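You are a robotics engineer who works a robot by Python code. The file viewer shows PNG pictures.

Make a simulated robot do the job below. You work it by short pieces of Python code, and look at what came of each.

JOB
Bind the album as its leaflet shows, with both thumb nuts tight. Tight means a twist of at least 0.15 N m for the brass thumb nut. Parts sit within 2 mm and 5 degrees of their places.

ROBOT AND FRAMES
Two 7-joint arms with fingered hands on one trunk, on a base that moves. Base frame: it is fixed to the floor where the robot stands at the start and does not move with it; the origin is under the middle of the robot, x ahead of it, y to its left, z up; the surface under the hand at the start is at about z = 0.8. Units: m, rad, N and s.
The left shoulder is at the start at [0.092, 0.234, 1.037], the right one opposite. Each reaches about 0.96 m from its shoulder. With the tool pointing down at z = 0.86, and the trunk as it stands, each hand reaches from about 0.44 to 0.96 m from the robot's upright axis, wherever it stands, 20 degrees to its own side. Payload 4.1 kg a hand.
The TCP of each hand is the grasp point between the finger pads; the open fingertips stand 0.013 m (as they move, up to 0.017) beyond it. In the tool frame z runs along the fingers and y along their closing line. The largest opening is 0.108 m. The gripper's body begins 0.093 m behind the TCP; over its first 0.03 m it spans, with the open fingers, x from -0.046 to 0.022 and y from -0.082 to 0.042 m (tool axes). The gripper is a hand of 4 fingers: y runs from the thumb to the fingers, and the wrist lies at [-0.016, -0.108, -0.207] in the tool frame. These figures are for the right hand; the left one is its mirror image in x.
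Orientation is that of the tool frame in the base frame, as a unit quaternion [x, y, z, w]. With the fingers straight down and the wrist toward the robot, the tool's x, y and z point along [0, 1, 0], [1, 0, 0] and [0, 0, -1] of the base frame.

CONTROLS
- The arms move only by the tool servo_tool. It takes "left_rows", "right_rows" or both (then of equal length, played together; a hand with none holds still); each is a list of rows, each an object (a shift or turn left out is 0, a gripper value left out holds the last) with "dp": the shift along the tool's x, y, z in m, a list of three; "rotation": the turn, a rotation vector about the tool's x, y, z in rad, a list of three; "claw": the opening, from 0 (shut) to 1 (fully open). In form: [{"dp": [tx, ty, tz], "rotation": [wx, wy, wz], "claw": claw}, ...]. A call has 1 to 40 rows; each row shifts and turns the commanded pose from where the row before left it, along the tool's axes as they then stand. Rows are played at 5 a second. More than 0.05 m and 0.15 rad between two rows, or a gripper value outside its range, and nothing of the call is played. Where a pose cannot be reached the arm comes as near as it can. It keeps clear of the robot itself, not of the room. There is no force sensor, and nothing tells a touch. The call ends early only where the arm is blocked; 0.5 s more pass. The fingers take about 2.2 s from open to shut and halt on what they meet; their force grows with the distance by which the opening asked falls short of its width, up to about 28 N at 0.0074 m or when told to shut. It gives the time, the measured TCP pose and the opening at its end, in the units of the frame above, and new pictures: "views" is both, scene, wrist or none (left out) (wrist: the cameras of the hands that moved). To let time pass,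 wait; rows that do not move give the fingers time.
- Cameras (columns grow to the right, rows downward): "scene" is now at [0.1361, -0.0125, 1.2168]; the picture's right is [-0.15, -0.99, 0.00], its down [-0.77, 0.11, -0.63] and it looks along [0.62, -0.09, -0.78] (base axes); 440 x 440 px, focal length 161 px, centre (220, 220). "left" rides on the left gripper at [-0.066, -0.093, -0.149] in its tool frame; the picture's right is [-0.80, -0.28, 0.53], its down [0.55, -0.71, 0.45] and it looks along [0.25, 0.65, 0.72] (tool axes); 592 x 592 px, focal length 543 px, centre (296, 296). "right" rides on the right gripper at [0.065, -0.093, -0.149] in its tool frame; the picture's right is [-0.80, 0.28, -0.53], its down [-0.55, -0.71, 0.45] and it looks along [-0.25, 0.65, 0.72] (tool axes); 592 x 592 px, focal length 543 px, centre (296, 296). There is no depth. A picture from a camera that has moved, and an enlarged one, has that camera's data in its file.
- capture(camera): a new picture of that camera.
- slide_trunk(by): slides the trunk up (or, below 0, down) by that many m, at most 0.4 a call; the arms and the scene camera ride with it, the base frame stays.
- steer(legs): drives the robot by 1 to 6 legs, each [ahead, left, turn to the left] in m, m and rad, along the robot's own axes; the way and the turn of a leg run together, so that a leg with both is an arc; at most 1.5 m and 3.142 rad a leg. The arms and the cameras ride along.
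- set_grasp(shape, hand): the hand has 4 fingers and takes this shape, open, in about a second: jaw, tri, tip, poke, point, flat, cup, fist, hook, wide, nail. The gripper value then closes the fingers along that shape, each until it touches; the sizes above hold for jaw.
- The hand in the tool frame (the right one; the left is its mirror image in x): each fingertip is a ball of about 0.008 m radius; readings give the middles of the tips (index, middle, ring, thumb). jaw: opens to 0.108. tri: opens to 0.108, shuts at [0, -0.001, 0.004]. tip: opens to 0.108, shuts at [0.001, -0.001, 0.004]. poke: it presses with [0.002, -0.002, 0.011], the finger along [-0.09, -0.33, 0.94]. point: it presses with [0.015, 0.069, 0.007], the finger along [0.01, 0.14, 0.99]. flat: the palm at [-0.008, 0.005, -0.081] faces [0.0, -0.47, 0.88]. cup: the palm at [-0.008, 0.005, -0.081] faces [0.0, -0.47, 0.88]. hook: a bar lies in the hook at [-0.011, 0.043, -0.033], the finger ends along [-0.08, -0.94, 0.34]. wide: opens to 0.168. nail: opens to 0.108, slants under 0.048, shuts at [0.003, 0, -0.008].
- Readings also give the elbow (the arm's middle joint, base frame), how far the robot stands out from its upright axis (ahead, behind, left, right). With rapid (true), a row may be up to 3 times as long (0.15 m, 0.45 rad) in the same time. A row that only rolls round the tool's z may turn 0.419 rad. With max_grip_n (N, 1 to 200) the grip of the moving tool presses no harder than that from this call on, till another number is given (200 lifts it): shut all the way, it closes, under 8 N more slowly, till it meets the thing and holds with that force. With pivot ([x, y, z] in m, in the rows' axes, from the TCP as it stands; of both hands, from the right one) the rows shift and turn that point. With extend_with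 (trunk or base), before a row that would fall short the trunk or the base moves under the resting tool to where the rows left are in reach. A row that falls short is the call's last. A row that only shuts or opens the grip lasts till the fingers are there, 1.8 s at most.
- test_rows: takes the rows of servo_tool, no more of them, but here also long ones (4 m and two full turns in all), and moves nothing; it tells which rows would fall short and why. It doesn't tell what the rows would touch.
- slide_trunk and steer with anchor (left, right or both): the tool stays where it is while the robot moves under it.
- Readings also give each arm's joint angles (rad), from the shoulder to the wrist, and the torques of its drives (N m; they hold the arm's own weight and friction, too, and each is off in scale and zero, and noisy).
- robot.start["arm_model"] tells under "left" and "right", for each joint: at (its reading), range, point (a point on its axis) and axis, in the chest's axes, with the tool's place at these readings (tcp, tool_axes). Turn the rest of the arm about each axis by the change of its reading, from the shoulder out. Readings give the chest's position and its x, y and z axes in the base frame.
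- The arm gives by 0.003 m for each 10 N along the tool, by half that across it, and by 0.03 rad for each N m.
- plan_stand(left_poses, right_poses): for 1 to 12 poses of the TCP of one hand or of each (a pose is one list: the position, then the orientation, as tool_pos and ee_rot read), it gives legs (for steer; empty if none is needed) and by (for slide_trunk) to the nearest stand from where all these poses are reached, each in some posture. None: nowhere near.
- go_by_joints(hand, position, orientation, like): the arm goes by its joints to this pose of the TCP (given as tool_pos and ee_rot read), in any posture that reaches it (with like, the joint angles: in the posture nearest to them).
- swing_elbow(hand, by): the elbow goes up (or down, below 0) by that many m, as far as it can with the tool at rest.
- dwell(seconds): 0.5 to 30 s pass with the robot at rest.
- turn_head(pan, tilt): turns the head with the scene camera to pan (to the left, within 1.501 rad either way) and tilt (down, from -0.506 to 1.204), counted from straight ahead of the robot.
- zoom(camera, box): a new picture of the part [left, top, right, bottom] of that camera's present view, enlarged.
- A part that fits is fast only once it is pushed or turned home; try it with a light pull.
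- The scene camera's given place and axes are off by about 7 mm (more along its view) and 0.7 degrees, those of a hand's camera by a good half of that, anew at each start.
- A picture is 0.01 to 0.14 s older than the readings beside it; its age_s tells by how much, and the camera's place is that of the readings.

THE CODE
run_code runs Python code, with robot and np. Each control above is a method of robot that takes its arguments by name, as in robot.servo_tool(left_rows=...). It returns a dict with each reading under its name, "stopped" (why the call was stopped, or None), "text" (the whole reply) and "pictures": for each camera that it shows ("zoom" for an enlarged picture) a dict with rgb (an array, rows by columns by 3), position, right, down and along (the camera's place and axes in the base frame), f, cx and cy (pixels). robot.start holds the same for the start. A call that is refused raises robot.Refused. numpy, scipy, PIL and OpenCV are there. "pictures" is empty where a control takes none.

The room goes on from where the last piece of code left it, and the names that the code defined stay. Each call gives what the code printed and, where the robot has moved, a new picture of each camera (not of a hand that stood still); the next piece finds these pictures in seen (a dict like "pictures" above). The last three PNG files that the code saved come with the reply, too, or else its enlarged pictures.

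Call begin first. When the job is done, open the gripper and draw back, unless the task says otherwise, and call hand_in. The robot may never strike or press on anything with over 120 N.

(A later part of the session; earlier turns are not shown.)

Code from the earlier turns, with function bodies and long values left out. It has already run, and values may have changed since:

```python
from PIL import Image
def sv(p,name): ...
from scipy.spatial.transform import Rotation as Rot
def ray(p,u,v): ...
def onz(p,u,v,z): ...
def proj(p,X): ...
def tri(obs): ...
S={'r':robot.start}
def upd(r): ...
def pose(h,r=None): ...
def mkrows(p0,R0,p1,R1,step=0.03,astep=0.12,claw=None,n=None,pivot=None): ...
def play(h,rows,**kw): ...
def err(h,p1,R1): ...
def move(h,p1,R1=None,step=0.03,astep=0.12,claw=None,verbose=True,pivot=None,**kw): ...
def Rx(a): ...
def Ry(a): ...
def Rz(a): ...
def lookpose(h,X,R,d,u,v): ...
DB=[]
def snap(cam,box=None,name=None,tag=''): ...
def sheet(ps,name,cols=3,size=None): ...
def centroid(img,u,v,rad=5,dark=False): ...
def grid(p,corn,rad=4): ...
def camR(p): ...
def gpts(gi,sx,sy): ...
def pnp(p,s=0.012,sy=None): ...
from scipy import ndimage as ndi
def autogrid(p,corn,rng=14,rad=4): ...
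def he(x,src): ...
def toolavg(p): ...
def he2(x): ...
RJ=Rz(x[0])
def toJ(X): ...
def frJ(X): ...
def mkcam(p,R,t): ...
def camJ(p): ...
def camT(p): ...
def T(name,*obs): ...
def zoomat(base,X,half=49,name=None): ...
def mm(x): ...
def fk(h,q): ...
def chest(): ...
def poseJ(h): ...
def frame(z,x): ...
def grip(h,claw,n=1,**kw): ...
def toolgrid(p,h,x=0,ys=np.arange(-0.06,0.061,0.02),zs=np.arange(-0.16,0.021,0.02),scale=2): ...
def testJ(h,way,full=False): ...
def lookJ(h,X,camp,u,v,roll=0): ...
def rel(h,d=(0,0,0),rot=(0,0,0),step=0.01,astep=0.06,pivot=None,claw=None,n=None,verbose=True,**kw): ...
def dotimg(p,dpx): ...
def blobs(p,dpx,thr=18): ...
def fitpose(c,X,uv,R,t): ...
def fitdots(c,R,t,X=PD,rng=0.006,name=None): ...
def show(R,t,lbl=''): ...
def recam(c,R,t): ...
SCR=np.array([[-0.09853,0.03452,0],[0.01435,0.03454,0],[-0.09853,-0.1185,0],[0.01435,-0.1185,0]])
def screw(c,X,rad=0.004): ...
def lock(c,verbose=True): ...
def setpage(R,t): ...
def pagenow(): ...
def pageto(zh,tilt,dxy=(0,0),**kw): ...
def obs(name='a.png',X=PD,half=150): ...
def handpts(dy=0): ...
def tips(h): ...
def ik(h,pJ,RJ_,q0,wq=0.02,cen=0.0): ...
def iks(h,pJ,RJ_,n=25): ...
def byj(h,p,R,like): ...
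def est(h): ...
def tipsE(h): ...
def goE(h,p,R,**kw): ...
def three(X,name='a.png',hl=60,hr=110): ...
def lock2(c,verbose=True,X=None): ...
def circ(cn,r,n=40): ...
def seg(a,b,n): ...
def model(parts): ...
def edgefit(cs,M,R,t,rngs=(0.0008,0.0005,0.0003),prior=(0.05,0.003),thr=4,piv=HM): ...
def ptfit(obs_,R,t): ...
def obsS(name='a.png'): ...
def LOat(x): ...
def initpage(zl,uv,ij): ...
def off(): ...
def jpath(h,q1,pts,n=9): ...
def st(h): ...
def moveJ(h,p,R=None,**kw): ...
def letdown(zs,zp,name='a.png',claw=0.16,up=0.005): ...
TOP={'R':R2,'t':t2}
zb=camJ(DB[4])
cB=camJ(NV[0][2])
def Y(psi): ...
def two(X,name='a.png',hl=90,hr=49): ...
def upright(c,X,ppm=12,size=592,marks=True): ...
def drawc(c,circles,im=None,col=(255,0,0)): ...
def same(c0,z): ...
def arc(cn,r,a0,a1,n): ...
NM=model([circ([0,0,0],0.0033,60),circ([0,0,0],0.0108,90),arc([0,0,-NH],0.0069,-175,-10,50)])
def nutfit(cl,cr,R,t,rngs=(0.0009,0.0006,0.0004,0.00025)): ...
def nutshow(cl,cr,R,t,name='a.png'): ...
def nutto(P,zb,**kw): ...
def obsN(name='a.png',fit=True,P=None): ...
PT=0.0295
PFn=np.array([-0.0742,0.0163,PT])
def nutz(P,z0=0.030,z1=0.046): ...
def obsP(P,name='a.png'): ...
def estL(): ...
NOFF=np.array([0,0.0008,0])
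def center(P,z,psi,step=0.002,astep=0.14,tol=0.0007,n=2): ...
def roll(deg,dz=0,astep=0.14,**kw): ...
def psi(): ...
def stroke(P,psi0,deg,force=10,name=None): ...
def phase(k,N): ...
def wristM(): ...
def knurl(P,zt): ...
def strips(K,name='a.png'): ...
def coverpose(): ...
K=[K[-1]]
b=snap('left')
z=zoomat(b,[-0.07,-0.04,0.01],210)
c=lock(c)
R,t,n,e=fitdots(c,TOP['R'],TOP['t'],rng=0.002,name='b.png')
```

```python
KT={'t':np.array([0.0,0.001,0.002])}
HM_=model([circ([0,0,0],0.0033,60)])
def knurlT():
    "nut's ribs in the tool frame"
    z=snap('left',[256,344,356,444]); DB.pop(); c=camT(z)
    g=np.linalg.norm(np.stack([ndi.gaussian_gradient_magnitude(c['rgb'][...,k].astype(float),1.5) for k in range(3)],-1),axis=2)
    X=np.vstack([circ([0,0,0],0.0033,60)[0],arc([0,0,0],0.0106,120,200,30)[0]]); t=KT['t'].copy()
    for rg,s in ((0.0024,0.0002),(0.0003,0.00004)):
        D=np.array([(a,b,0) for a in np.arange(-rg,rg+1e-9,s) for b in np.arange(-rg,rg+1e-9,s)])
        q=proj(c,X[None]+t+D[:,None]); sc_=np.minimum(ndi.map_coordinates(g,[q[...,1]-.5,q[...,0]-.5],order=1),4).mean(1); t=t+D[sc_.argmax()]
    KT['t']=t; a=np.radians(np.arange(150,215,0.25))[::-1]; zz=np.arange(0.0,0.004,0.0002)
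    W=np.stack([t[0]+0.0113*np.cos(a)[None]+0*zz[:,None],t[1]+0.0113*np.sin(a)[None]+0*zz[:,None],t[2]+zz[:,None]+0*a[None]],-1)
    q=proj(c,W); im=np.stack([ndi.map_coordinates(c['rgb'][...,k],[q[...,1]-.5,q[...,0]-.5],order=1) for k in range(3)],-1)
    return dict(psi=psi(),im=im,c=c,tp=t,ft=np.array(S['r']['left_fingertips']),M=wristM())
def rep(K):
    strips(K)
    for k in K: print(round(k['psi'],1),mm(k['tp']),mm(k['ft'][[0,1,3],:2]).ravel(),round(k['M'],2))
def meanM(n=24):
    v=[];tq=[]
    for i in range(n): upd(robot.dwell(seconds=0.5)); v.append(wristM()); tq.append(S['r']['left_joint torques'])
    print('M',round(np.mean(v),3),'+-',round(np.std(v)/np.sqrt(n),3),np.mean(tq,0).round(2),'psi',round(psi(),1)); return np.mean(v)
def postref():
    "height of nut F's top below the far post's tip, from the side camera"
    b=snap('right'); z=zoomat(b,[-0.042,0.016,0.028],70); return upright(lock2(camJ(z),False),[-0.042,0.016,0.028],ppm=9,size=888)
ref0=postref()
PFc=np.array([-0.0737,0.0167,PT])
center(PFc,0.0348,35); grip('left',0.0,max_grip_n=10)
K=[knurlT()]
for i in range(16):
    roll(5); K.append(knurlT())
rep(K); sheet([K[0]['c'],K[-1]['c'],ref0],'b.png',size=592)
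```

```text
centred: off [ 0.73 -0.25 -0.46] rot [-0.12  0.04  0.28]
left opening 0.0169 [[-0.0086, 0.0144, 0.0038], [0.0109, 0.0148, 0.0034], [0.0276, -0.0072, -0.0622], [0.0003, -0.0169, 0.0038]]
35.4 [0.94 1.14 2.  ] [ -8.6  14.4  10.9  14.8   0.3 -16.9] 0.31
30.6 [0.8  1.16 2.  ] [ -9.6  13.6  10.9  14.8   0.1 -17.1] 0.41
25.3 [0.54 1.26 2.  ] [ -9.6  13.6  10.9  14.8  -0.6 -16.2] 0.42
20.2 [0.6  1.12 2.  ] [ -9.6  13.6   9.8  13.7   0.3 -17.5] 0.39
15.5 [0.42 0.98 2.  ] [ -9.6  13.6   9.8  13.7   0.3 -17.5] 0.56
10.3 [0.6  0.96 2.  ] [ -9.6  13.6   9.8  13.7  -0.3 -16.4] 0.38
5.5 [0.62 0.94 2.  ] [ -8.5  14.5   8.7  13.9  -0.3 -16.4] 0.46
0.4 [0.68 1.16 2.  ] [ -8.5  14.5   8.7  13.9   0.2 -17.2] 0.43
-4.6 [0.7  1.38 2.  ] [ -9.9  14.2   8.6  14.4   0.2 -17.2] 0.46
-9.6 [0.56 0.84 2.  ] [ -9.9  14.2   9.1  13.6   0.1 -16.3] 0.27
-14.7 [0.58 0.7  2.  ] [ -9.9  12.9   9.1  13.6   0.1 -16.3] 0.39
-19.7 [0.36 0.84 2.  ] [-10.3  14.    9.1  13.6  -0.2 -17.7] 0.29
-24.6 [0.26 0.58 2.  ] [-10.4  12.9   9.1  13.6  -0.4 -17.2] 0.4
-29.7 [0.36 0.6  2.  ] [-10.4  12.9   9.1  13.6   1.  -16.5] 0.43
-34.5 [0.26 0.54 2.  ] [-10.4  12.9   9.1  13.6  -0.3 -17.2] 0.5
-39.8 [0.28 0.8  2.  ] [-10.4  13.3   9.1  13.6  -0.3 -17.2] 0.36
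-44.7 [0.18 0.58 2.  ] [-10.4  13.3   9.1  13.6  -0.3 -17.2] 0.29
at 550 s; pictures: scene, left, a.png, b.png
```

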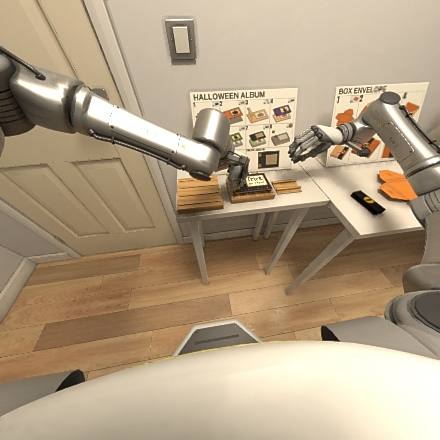

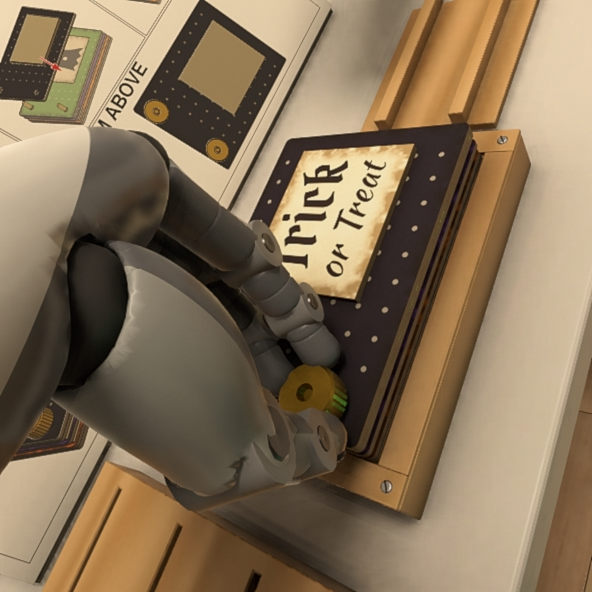

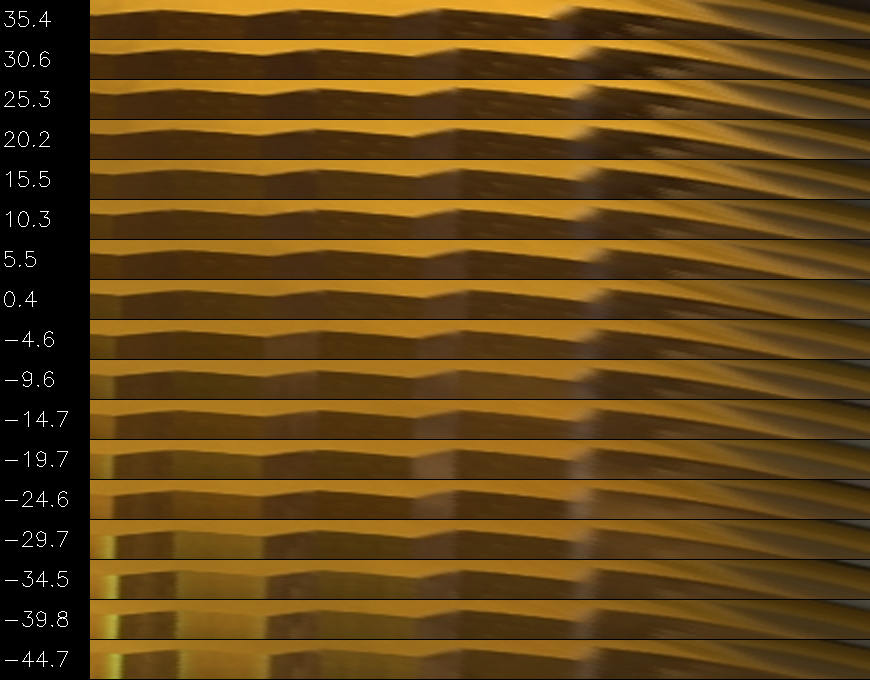

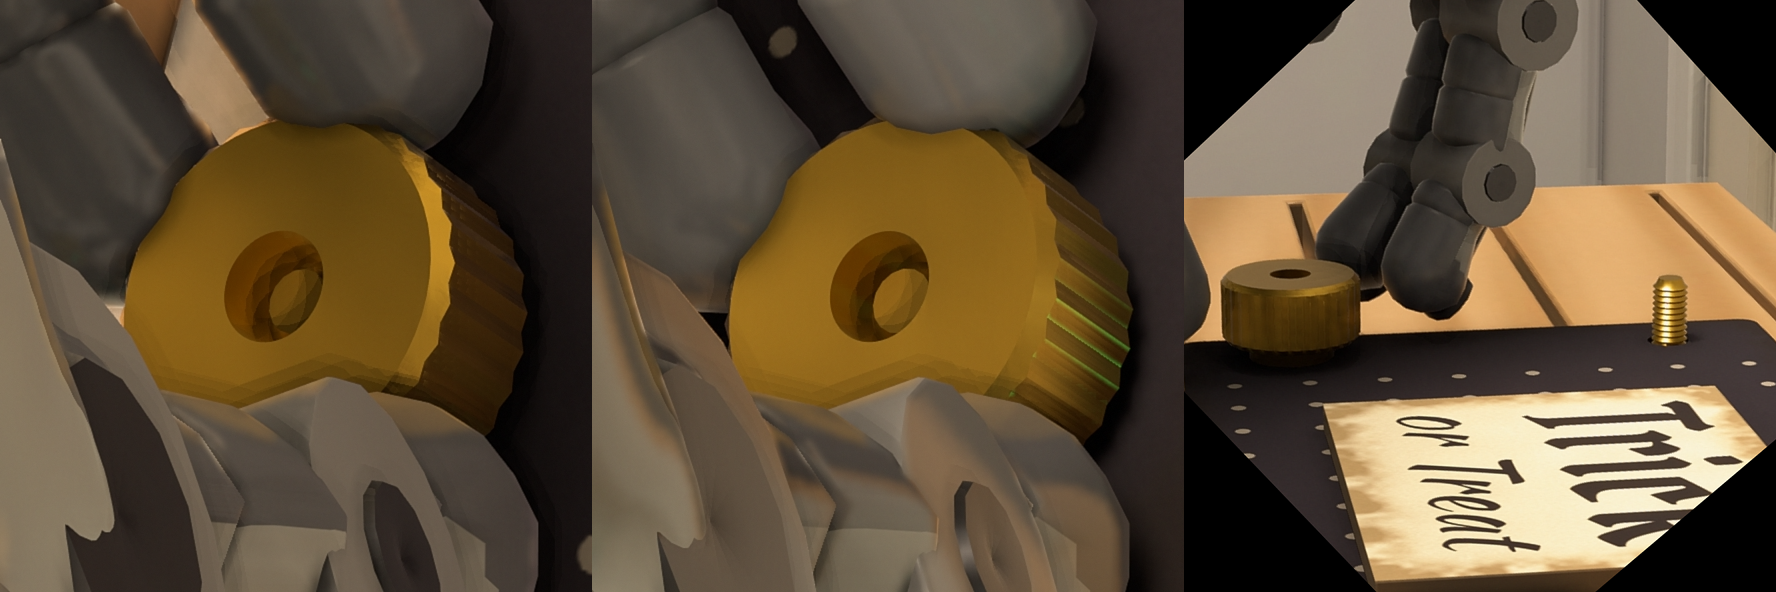

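```python
m1=meanM(30)
grip('left',0.29); m2=meanM(20)
roll(-10); roll(5); roll(5); m3=meanM(30)
print('twist',m1-m3)
```

```text
M 0.371 +- 0.013 [17.01  6.69  9.25 -4.   -1.3   0.26 -0.24] psi -44.6
left opening 0.0331 [[-0.0097, 0.0227, 0.0029], [0.0091, 0.0236, 0.0038], [0.027, -0.0068, -0.0617], [0.0023, -0.0253, 0.0023]]
M 0.303 +- 0.014 [16.43  6.44  8.89 -3.9  -1.21  0.3  -0.18] psi -44.7
M 0.273 +- 0.015 [16.31  6.33  8.86 -3.99 -1.22  0.31 -0.15] psi -44.8
twist 0.09875483580028188
at 595 s; pictures: scene, left
```

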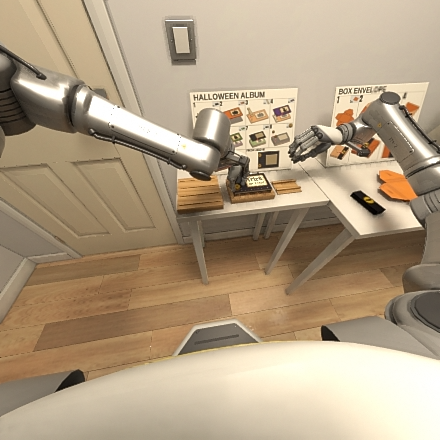

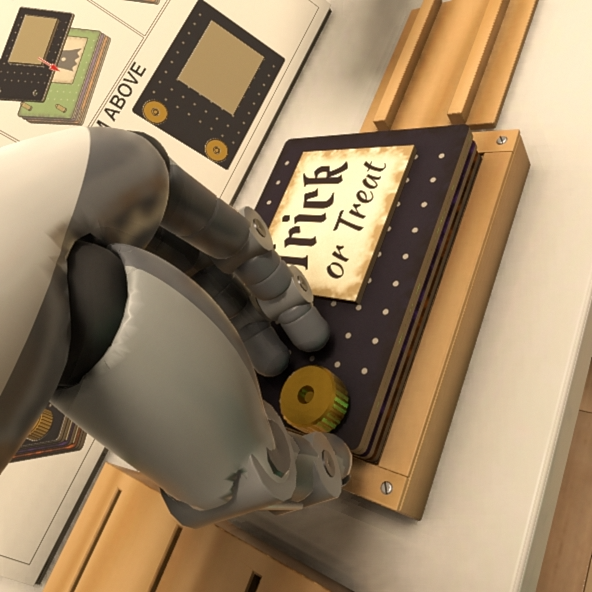

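```python
rel('left',[0,0,0.05],step=0.01)
moveJ('left',[-0.05,0.10,0.17],Y(-20))
SW=np.array([0.292,0.145,0.365])
W1=lookJ('left',SW,np.array([-0.14,0.10,0.30]),400,180); W2=lookJ('left',SW,np.array([-0.10,0.36,0.30]),400,180); print(W1[0],W2[0])
WS=[]
if testJ('left',[W1,W2]):
    for W in (W1,W2):
        moveJ('left',*W); b=snap('left'); WS.append(zoomat(b,SW,100))
    sheet(WS,'a.png')
```

```text
left J [-76.21  17.02  84.74] err [-1.   0.4  0.5] [0. 0. 0.] open 0.0331 t 596.2
left at [ 0.4815 -0.0363  0.9951] err mm [ 0.9 -1.3  0.1] deg [ 0.07 -0.25 -0.17] open 0.0331 t 597.7
[0.0293 0.1832 0.2846] [0.0865 0.332  0.2839]
[3, 5] every row is in reach
left at [0.5342 0.0668 1.1111] err mm [-2.   1.2  1.5] deg [-0.03 -0.05  0.23] open 0.0331 t 599.9
left at [0.5544 0.2245 1.1055] err mm [ 0.8  0.3 -3.3] deg [0.25 0.04 0.28] open 0.0331 t 602.2
at 602 s; pictures: scene, left, a.png
```

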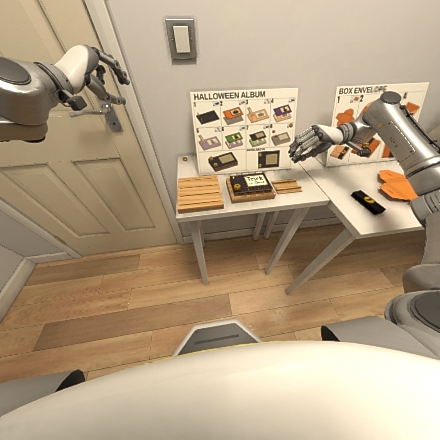

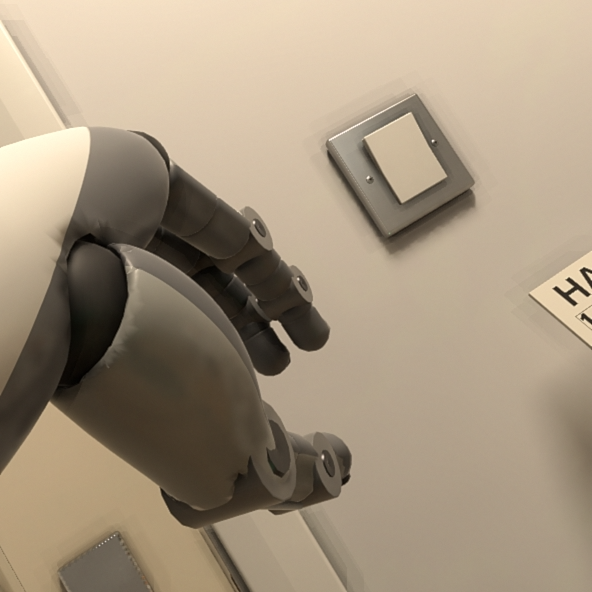

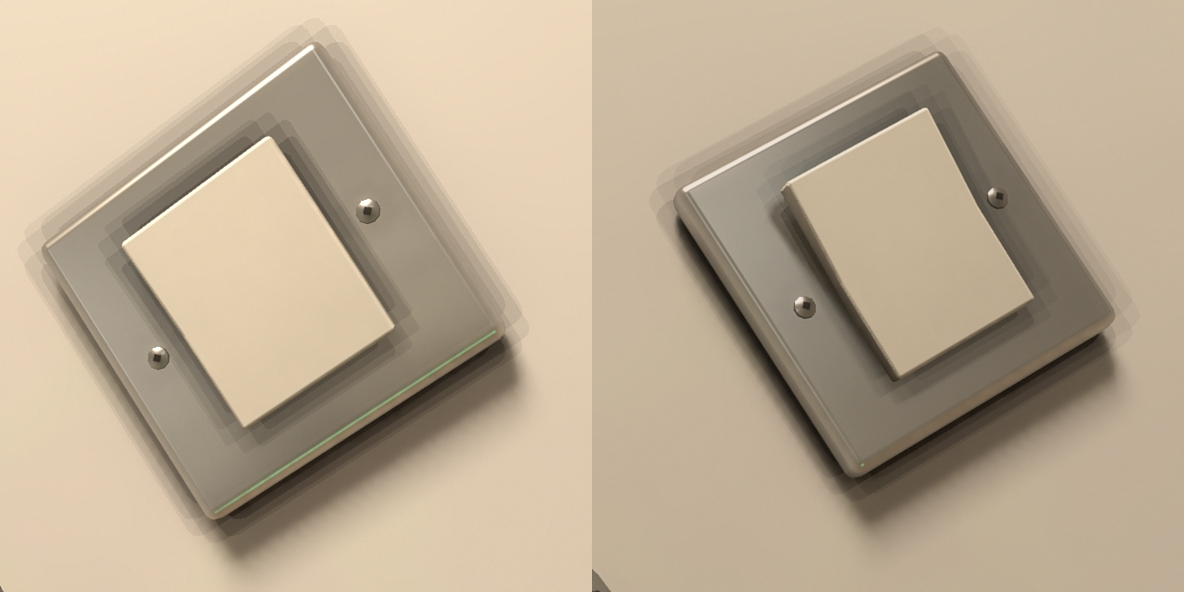

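```python
w1,w2=[camJ(w) for w in WS]
T('screw L',(w1,157.5,358),(w2,806-592,305.5)); T('screw R',(w1,367.5,210.5),(w2,999-592,196))
NB=np.array([0.230,0.206,-0.012])
way=[([0.08,0.28,0.16],Y(-50)),([0.19,0.235,0.06],Y(-50)),([0.222,0.213,0.025],Y(-50)),(NB,Y(-50))]
if testJ('left',way):
    moveJ('left',*way[0]); moveJ('left',*way[1],step=0.015); goE('left',*way[2],step=0.008); st('left')
    b=snap('left'); z1=zoomat(b,NB,90); b=snap('scene'); z3=zoomat(b,NB+[0,0,0.04],37)
    sheet([z1,z3],'a.png')
```

```text
screw L [266.8 179.5 368.8] res 0.1
screw R [267.  117.3 368.8] res 0.2
[2, 3, 4, 5] left hand would fall short: row 5 (row 5: the arm is stretched; short by 0.02 m and 0.0 rad; no clear posture reaches the last pose from here; it does with the base 0.1 m ahead and 0.0 to the left; it does with the tool turned by [0.419, -0.297, 0.0] rad about the base axes; with extend_with the robot looks for a place from which the rows are in reach)
at 602 s; pictures: scene
```

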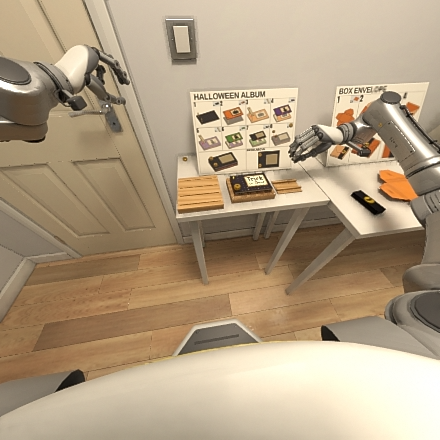

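```python
RB=Rz(-8)@Ry(-38)@Y(-90); print(RB)
tipc=np.array([0,0,0.0035])
GB=np.array([0.230,0.206,-0.0150])-RB@tipc
way=[([0.05,0.27,0.14],RB),(GB-RB[:,2]*0.06,RB),(GB,RB),(GB+[0,0,0.01],RB),(GB+[-0.095,0,0.01],RB)]
ok=testJ('left',way,True)
if ok:
    moveJ('left',*way[0]); upd(robot.set_grasp(shape='tip',hand='left')); grip('left',0.30); st('left')
    b=snap('scene'); z3=zoomat(b,poseJ('left')[0]-RB[:,2]*0.05,45); Image.fromarray(toolgrid(z3,'left',x=0,scale=2)).save('a.png')
```

```text
[[ 0.7803 -0.1392  0.6097]
 [-0.1097 -0.9903 -0.0857]
 [ 0.6157  0.     -0.788 ]]
[3, 4, 5, 6, 7] every row is in reach
left fingertips at the last pose, as now bent (base frame): [[0.628, 0.089, 0.816], [0.642, 0.089, 0.827], [0.614, 0.118, 0.889], [0.631, 0.137, 0.824]]
left at [0.5332 0.1541 0.9659] err mm [-0.9 -0.8  0.9] deg [ 0.09 -0.1  -0.28] open 0.0331 t 605.0
left opening 0.033 [[0.0001, 0.0231, 0.0037], [0.0088, -0.0034, -0.0513], [0.0273, -0.0084, -0.0601], [0.0011, -0.0249, 0.0032]]
left [ 49.01 269.78 140.94] [ 1.703  1.162 -1.607  1.576 -0.827  0.611  1.667] elbow [-0.283  0.635  0.325]
at 608 s; pictures: scene, left, a.png
```

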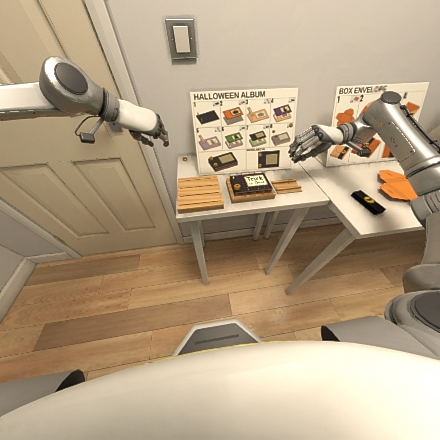

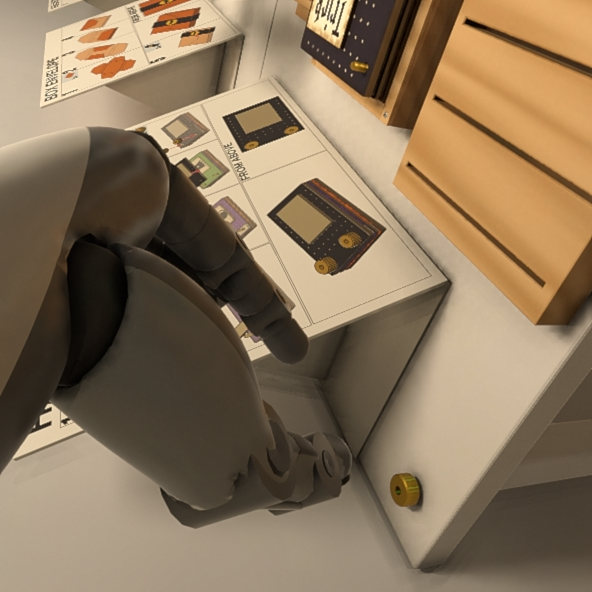

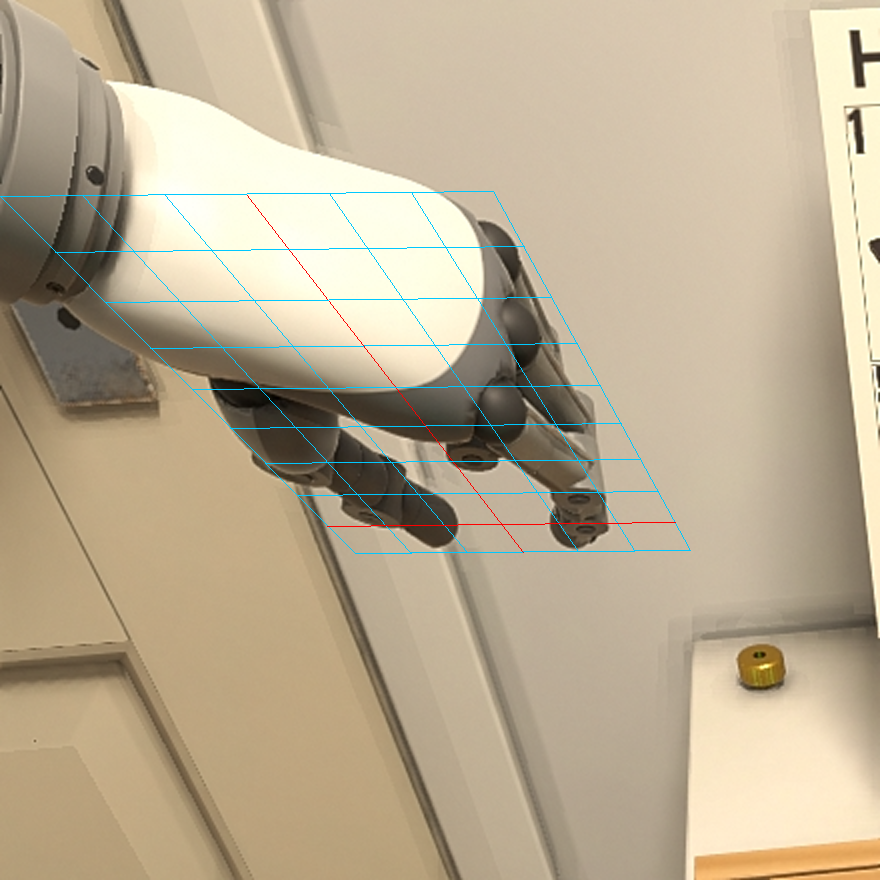

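```python
moveJ('left',GB-RB[:,2]*0.09,RB,step=0.015); goE('left',GB-RB[:,2]*0.035,RB,step=0.008); st('left')
b=snap('left'); z1=zoomat(b,NB,70); b=snap('scene'); z3=zoomat(b,NB+[0,0,0.04],37)
sheet([z1,z3],'a.png'); print(mm(tipsE('left')))
```

```text
left at [0.668  0.1306 0.8836] err mm [ 0.7 -1.4 -0. ] deg [-0.19  0.25  0.11] open 0.0338 t 610.9
left J [205.38 212.1   13.74] err [-1.2  2.5 -1. ] [ 0.05  0.04 -0.05] open 0.0338 t 612.8
left [205.38 212.1   13.74] [ 1.473  0.661 -1.522  0.84  -0.674  0.705  1.269] elbow [-0.188  0.502  0.202]
[[204.59 187.07  11.2 ]
 [181.31 218.29  59.68]
 [191.55 220.21  76.91]
 [211.54 235.68  11.97]]
at 613 s; pictures: scene, left, a.png
```

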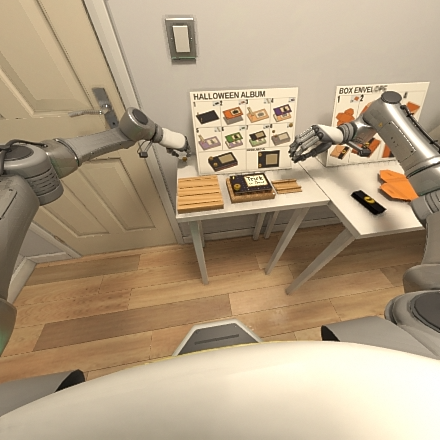

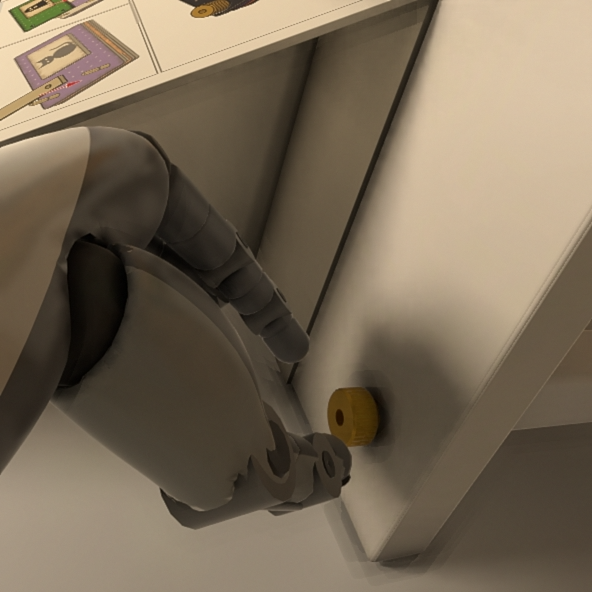

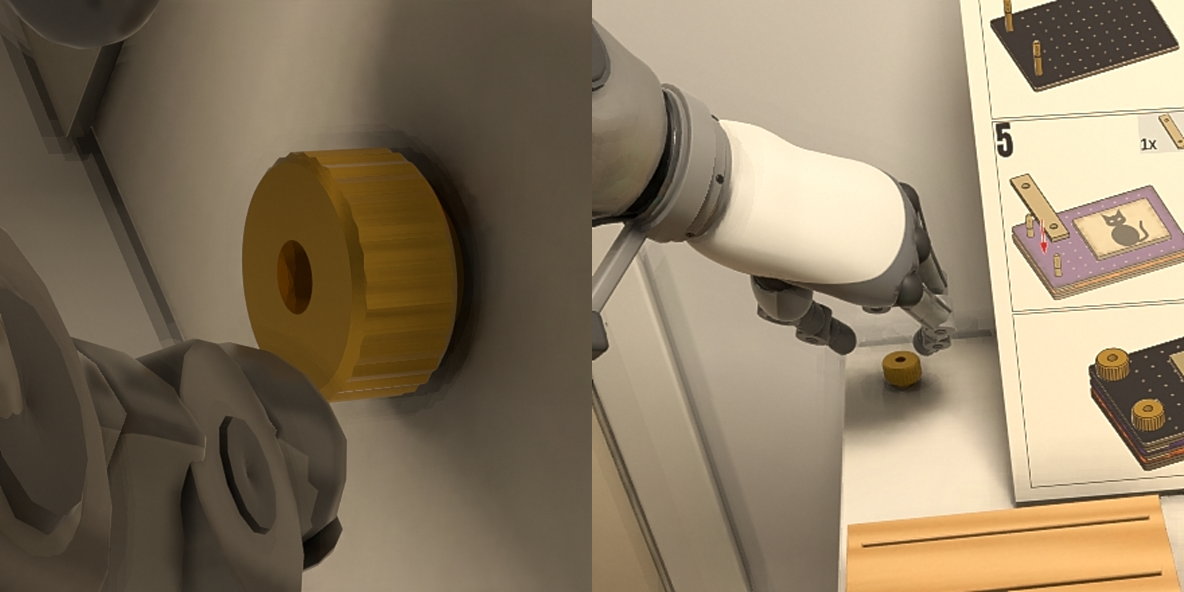

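```python
import inspect
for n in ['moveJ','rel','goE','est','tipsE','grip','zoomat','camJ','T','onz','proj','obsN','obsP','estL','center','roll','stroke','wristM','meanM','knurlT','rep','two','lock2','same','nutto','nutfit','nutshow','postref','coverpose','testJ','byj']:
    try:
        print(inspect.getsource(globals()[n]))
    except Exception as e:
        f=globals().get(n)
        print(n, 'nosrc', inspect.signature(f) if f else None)
print(st('left'), st('right'))
print(GB, RB)
```

```text
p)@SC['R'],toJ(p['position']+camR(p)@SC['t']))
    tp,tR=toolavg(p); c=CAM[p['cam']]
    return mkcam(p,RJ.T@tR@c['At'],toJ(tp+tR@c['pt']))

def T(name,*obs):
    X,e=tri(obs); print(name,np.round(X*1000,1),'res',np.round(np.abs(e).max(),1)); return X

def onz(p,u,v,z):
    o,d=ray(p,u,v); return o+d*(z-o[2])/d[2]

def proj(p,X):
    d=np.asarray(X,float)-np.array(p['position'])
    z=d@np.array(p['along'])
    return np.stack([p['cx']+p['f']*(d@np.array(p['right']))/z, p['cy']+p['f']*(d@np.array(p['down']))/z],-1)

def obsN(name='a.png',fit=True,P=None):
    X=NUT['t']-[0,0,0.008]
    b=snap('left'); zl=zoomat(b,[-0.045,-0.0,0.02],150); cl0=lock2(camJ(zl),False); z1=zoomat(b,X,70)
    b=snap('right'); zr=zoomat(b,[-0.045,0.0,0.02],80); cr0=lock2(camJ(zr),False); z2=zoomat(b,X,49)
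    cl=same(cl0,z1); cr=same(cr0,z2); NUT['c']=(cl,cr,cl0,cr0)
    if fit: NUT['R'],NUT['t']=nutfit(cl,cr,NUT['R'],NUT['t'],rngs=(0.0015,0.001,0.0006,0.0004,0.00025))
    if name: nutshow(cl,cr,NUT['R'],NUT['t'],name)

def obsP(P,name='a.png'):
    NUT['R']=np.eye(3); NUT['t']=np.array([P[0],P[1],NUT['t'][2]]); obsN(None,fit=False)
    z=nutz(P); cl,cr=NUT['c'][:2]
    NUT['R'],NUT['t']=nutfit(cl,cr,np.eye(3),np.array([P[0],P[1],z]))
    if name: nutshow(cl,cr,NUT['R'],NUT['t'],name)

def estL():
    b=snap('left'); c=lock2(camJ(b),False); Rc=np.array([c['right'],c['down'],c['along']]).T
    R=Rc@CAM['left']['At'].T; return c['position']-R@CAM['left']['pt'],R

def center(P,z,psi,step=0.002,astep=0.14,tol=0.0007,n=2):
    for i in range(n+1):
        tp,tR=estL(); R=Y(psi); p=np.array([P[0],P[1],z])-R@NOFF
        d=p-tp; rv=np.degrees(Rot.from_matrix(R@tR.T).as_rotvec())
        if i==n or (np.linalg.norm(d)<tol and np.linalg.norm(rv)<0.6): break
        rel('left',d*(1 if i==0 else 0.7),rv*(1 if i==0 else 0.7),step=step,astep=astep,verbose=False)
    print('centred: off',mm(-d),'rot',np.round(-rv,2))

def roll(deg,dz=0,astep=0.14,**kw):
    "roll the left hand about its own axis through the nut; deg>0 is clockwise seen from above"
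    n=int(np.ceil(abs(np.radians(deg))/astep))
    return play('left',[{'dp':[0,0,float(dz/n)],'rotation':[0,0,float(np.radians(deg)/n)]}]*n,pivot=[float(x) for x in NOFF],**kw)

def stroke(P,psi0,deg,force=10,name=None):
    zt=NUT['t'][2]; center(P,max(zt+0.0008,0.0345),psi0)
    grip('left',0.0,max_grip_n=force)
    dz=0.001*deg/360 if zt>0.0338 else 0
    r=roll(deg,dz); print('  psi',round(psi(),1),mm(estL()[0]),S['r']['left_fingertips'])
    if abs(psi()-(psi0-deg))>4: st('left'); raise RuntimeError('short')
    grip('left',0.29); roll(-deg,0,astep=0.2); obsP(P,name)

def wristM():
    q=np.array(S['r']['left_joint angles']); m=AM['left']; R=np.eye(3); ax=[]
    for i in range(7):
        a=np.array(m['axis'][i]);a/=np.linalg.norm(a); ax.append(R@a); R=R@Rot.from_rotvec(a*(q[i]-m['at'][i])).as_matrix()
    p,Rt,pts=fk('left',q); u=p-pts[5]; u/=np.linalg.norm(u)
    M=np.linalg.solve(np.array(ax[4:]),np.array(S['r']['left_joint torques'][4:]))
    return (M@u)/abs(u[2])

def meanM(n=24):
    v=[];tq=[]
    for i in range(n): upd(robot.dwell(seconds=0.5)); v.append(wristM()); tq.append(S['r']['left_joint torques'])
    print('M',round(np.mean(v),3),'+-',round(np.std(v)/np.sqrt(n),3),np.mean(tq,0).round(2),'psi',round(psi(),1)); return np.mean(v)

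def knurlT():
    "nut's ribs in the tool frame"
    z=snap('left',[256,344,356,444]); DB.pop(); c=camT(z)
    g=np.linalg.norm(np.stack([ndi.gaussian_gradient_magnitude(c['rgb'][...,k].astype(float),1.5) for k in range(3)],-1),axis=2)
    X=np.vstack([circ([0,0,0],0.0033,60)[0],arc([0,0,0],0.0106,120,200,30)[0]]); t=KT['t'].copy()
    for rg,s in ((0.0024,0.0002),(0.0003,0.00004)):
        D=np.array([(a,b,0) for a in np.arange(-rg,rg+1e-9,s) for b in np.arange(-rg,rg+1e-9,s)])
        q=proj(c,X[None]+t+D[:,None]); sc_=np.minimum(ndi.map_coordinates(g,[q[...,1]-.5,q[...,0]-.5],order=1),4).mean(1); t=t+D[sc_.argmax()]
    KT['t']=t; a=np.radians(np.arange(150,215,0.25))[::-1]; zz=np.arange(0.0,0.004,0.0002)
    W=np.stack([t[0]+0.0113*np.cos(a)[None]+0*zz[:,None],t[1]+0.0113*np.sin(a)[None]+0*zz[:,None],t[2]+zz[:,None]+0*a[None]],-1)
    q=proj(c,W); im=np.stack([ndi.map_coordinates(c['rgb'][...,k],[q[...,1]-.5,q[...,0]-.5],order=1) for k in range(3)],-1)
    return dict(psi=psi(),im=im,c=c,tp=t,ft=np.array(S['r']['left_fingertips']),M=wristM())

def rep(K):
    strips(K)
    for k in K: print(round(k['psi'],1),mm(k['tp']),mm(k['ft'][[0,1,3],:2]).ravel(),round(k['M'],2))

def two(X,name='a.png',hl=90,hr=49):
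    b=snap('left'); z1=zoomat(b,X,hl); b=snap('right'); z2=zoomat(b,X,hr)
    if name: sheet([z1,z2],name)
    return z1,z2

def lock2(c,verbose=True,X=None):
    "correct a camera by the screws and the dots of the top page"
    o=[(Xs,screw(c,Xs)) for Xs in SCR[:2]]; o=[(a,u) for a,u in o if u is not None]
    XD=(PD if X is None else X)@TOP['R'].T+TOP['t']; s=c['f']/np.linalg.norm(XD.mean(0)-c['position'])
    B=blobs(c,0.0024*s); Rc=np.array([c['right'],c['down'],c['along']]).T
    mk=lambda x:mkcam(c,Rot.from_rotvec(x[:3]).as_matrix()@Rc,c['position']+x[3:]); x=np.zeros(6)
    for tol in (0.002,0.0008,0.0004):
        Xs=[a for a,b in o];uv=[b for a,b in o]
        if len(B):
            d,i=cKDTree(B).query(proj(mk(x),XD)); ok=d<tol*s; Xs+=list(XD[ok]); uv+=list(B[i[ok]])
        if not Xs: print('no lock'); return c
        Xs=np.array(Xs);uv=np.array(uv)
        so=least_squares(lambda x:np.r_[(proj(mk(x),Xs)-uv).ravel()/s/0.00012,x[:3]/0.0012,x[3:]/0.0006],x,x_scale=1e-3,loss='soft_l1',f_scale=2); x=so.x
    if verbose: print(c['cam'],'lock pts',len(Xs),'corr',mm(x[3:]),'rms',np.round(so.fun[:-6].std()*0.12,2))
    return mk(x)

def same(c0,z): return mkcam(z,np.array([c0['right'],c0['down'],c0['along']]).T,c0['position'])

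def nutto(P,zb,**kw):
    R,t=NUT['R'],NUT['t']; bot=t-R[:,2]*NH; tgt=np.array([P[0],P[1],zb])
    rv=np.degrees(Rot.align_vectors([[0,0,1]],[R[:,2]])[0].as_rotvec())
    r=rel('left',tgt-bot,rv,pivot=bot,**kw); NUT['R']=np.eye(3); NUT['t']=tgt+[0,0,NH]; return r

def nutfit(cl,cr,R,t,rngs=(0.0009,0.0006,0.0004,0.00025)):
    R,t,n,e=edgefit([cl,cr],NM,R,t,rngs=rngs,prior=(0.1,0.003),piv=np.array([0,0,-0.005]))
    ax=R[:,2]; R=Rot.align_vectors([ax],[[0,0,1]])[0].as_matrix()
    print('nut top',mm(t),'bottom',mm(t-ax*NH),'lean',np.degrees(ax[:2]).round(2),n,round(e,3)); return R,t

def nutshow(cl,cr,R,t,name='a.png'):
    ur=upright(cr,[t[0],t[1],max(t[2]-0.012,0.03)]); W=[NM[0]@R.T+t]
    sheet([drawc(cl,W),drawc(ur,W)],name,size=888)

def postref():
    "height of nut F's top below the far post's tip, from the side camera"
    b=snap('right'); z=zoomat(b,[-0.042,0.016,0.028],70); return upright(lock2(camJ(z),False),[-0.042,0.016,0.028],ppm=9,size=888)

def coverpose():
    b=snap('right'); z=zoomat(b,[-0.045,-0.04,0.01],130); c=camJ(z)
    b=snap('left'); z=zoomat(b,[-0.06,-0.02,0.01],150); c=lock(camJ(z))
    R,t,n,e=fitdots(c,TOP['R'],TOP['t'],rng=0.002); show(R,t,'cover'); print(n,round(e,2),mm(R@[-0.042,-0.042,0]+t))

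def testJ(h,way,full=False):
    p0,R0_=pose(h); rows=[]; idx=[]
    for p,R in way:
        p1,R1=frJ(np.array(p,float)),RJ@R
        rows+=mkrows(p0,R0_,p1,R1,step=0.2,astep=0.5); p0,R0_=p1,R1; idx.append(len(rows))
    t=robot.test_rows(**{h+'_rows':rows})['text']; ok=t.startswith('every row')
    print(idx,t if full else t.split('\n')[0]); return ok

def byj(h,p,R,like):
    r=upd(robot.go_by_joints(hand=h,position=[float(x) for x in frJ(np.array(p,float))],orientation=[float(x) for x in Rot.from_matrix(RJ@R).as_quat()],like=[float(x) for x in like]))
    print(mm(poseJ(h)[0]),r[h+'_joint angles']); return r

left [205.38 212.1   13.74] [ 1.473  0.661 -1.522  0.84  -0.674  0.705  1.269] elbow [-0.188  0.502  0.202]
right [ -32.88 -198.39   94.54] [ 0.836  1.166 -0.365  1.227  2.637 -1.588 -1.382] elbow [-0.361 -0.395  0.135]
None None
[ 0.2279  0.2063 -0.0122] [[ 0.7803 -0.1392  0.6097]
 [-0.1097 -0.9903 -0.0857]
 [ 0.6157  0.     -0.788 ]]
at 613 s; pictures: none, as the robot has not moved
```

```python
print(NOFF, S['r']['left_fingertips'])
b=snap('left'); z1=zoomat(b,[0.230,0.206,-0.015],70)
sheet([b,z1],'a.png')
```

```text
[0.     0.0008 0.    ] [[0.0005, 0.0242, 0.0038], [0.0088, -0.0034, -0.0513], [0.0272, -0.0067, -0.0588], [0.0011, -0.0249, 0.0032]]
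at 613 s; pictures: a.png
```

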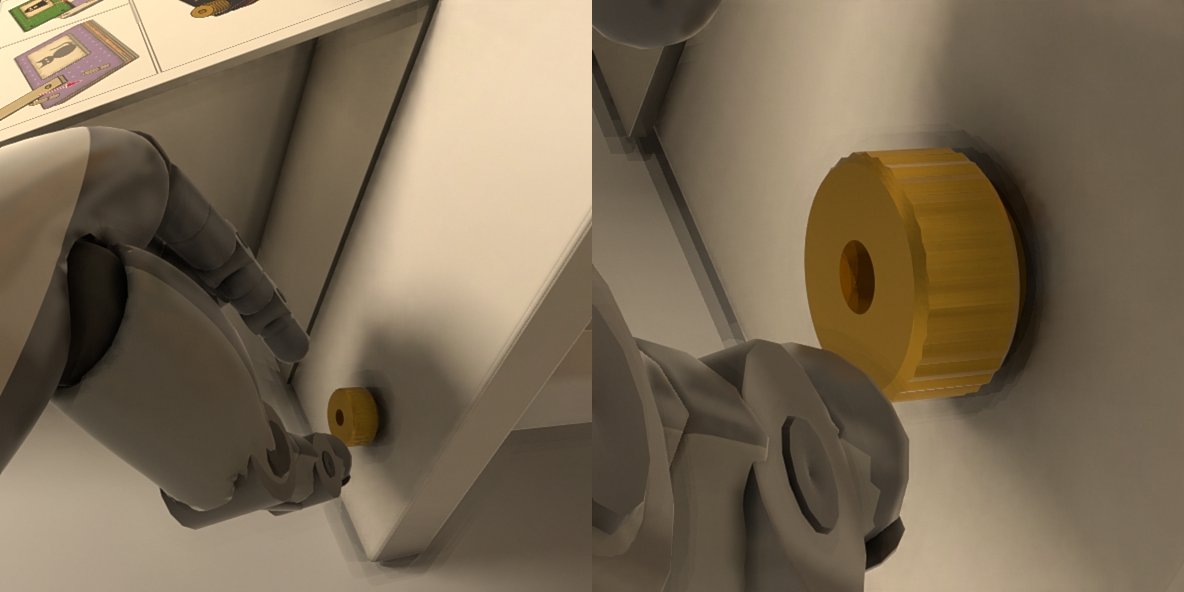

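```python
c1=camJ(z1)
print(mm(onz(c1,265,277,-0.0116)))
try:
    X=T('NB',(c1,265,277),(cB,299.5,274.5),(zb,169.5,154))
except Exception as e: print(e)
tp,tR,_=est('left'); print(mm(tp), np.degrees(Rot.from_matrix(tR@RB.T).as_rotvec()))
print(mm(tipsE('left')))
print(mm(poseJ('left')[0]))
```

```text
[228.29 204.97 -11.6 ]
NB [228.3 205.7 -10.9] res 6.4
[205.25 211.42  13.85] [-0.0822 -0.0151 -0.014 ]
[[204.59 187.07  11.2 ]
 [181.31 218.29  59.68]
 [191.55 220.21  76.91]
 [211.54 235.68  11.97]]
[205.38 212.1   13.74]
at 613 s; pictures: none, as the robot has not moved
```

```python
NBc=np.array([0.2283,0.2053,-0.0152])
GB=NBc-RB@[0.0008,-0.0003,0.0035]
goE('left',GB-RB[:,2]*0.012,RB,step=0.005)
b=snap('left'); z2=zoomat(b,NBc,80); sheet([b,z2],'a.png'); print(mm(tipsE('left'))); st('left')
```

```text
left J [219.81 206.03  -3.16] err [ 1.5 -1.1  0.4] [-0.08 -0.02 -0.01] open 0.0338 t 614.3
[[218.84 180.71  -5.52]
 [195.58 211.91  42.99]
 [205.83 213.81  60.22]
 [225.82 229.31  -4.71]]
left [219.81 206.03  -3.16] [ 1.45   0.59  -1.511  0.719 -0.644  0.735  1.204] elbow [-0.183  0.476  0.192]
at 614 s; pictures: scene, left, a.png
```

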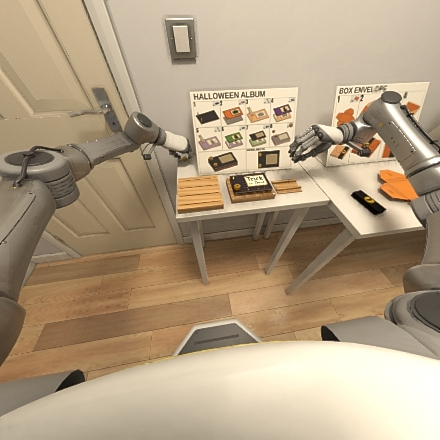

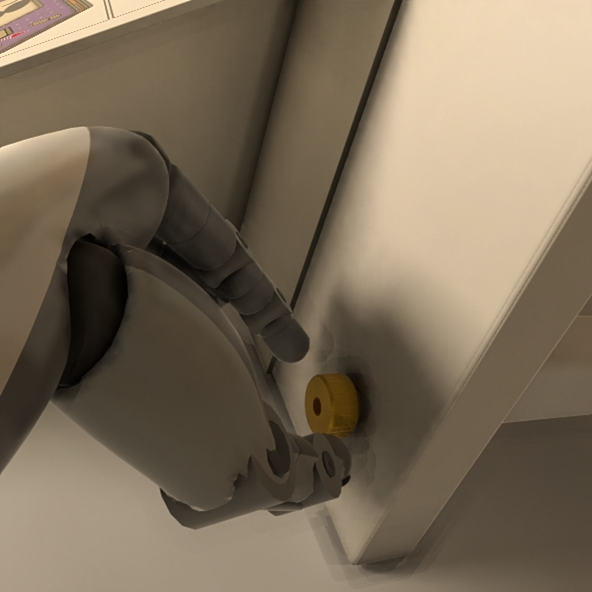

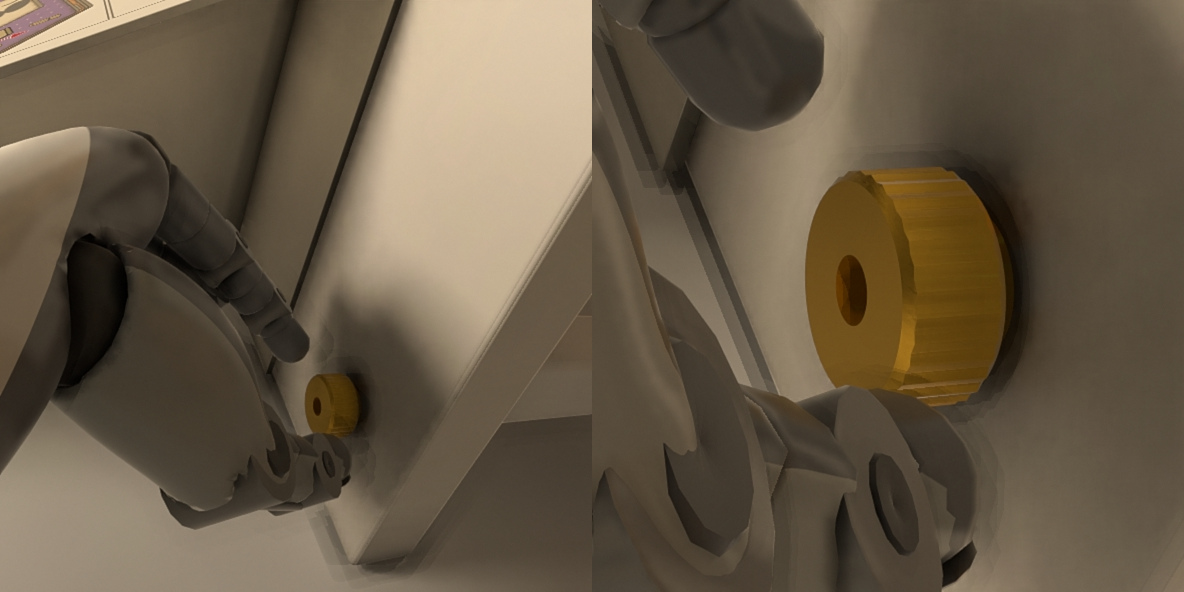

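```python
c2=camJ(z2)
X=T('NB',(c1,265,277),(c2,259,290)); print(mm(onz(c2,259,290,-0.0116)))
X=T('NB',(c1,265,277),(c2,259,290),(cB,299.5,274.5),(zb,169.5,154))
NBc=np.r_[onz(c2,259,290,-0.0114)[:2],-0.0152]
GB=NBc-RB@[0.0008,-0.0003,0.0035]
goE('left',GB,RB,step=0.004)
b=snap('left'); z3=zoomat(b,NBc,80); sheet([b,z3],'a.png'); print(mm(tipsE('left')), mm(NBc)); st('left')
```

```text
NB [222.  210.   -7.3] res 1.2
[228.44 204.31 -11.6 ]
NB [227.8 205.6 -10.7] res 6.6
left J [225.   206.11 -12.96] err [-0.6  0.5  0.3] [-0.08  0.    0.06] open 0.0337 t 615.3
[[224.45 181.8  -15.77]
 [201.02 211.84  33.42]
 [211.24 213.75  50.66]
 [231.26 229.31 -14.25]] [228.13 204.57 -15.2 ]
left [225.   206.11 -12.96] [ 1.436  0.559 -1.504  0.663 -0.63   0.749  1.169] elbow [-0.183  0.467  0.178]
at 615 s; pictures: scene, left, a.png
```

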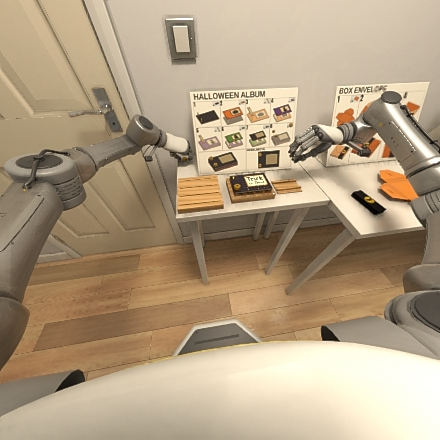

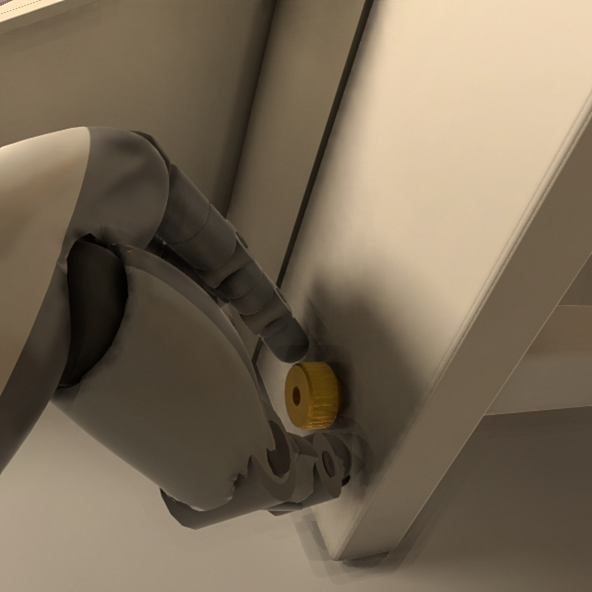

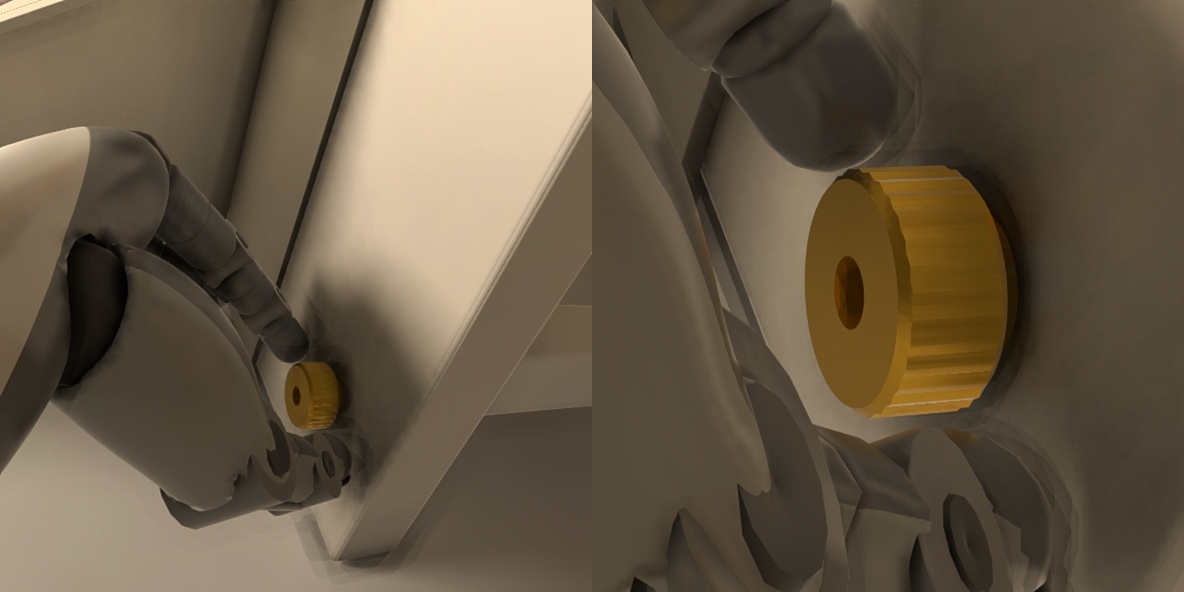

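```python
c3=camJ(z3)
t0=onz(c3,257,292,-0.0114); print(mm(t0))
R,t,n,e=edgefit([c3],NM,np.eye(3),t0,rngs=(0.001,0.0006,0.0004,0.00025),prior=(0.005,0.01),piv=np.array([0,0,-0.005]))
print(mm(t),np.degrees(Rot.from_matrix(R).as_rotvec()),n,e)
tp,tR=toolavg(z3); tp=toJ(tp); tR=RJ.T@tR
print('centre in tool',mm(tR.T@(t-[0,0,0.004]-tp)), S['r']['left_fingertips'])
X=T('NB',(c1,265,277),(c2,259,290),(c3,257,292))
sheet([drawc(c3,[NM[0]@R.T+t])],'a.png',size=888)
```

```text
[228.04 204.05 -11.4 ]
[230.42 201.97 -12.82] [ 0.099  -0.0105 -0.0001] [148] 0.0371703497555911
centre in tool [1.82 2.3  7.05] [[0.0, 0.0231, 0.0043], [0.0088, -0.0034, -0.0513], [0.0272, -0.0067, -0.0588], [0.0011, -0.0249, 0.0032]]
NB [222.4 209.5  -7.7] res 3.1
at 615 s; pictures: a.png
```

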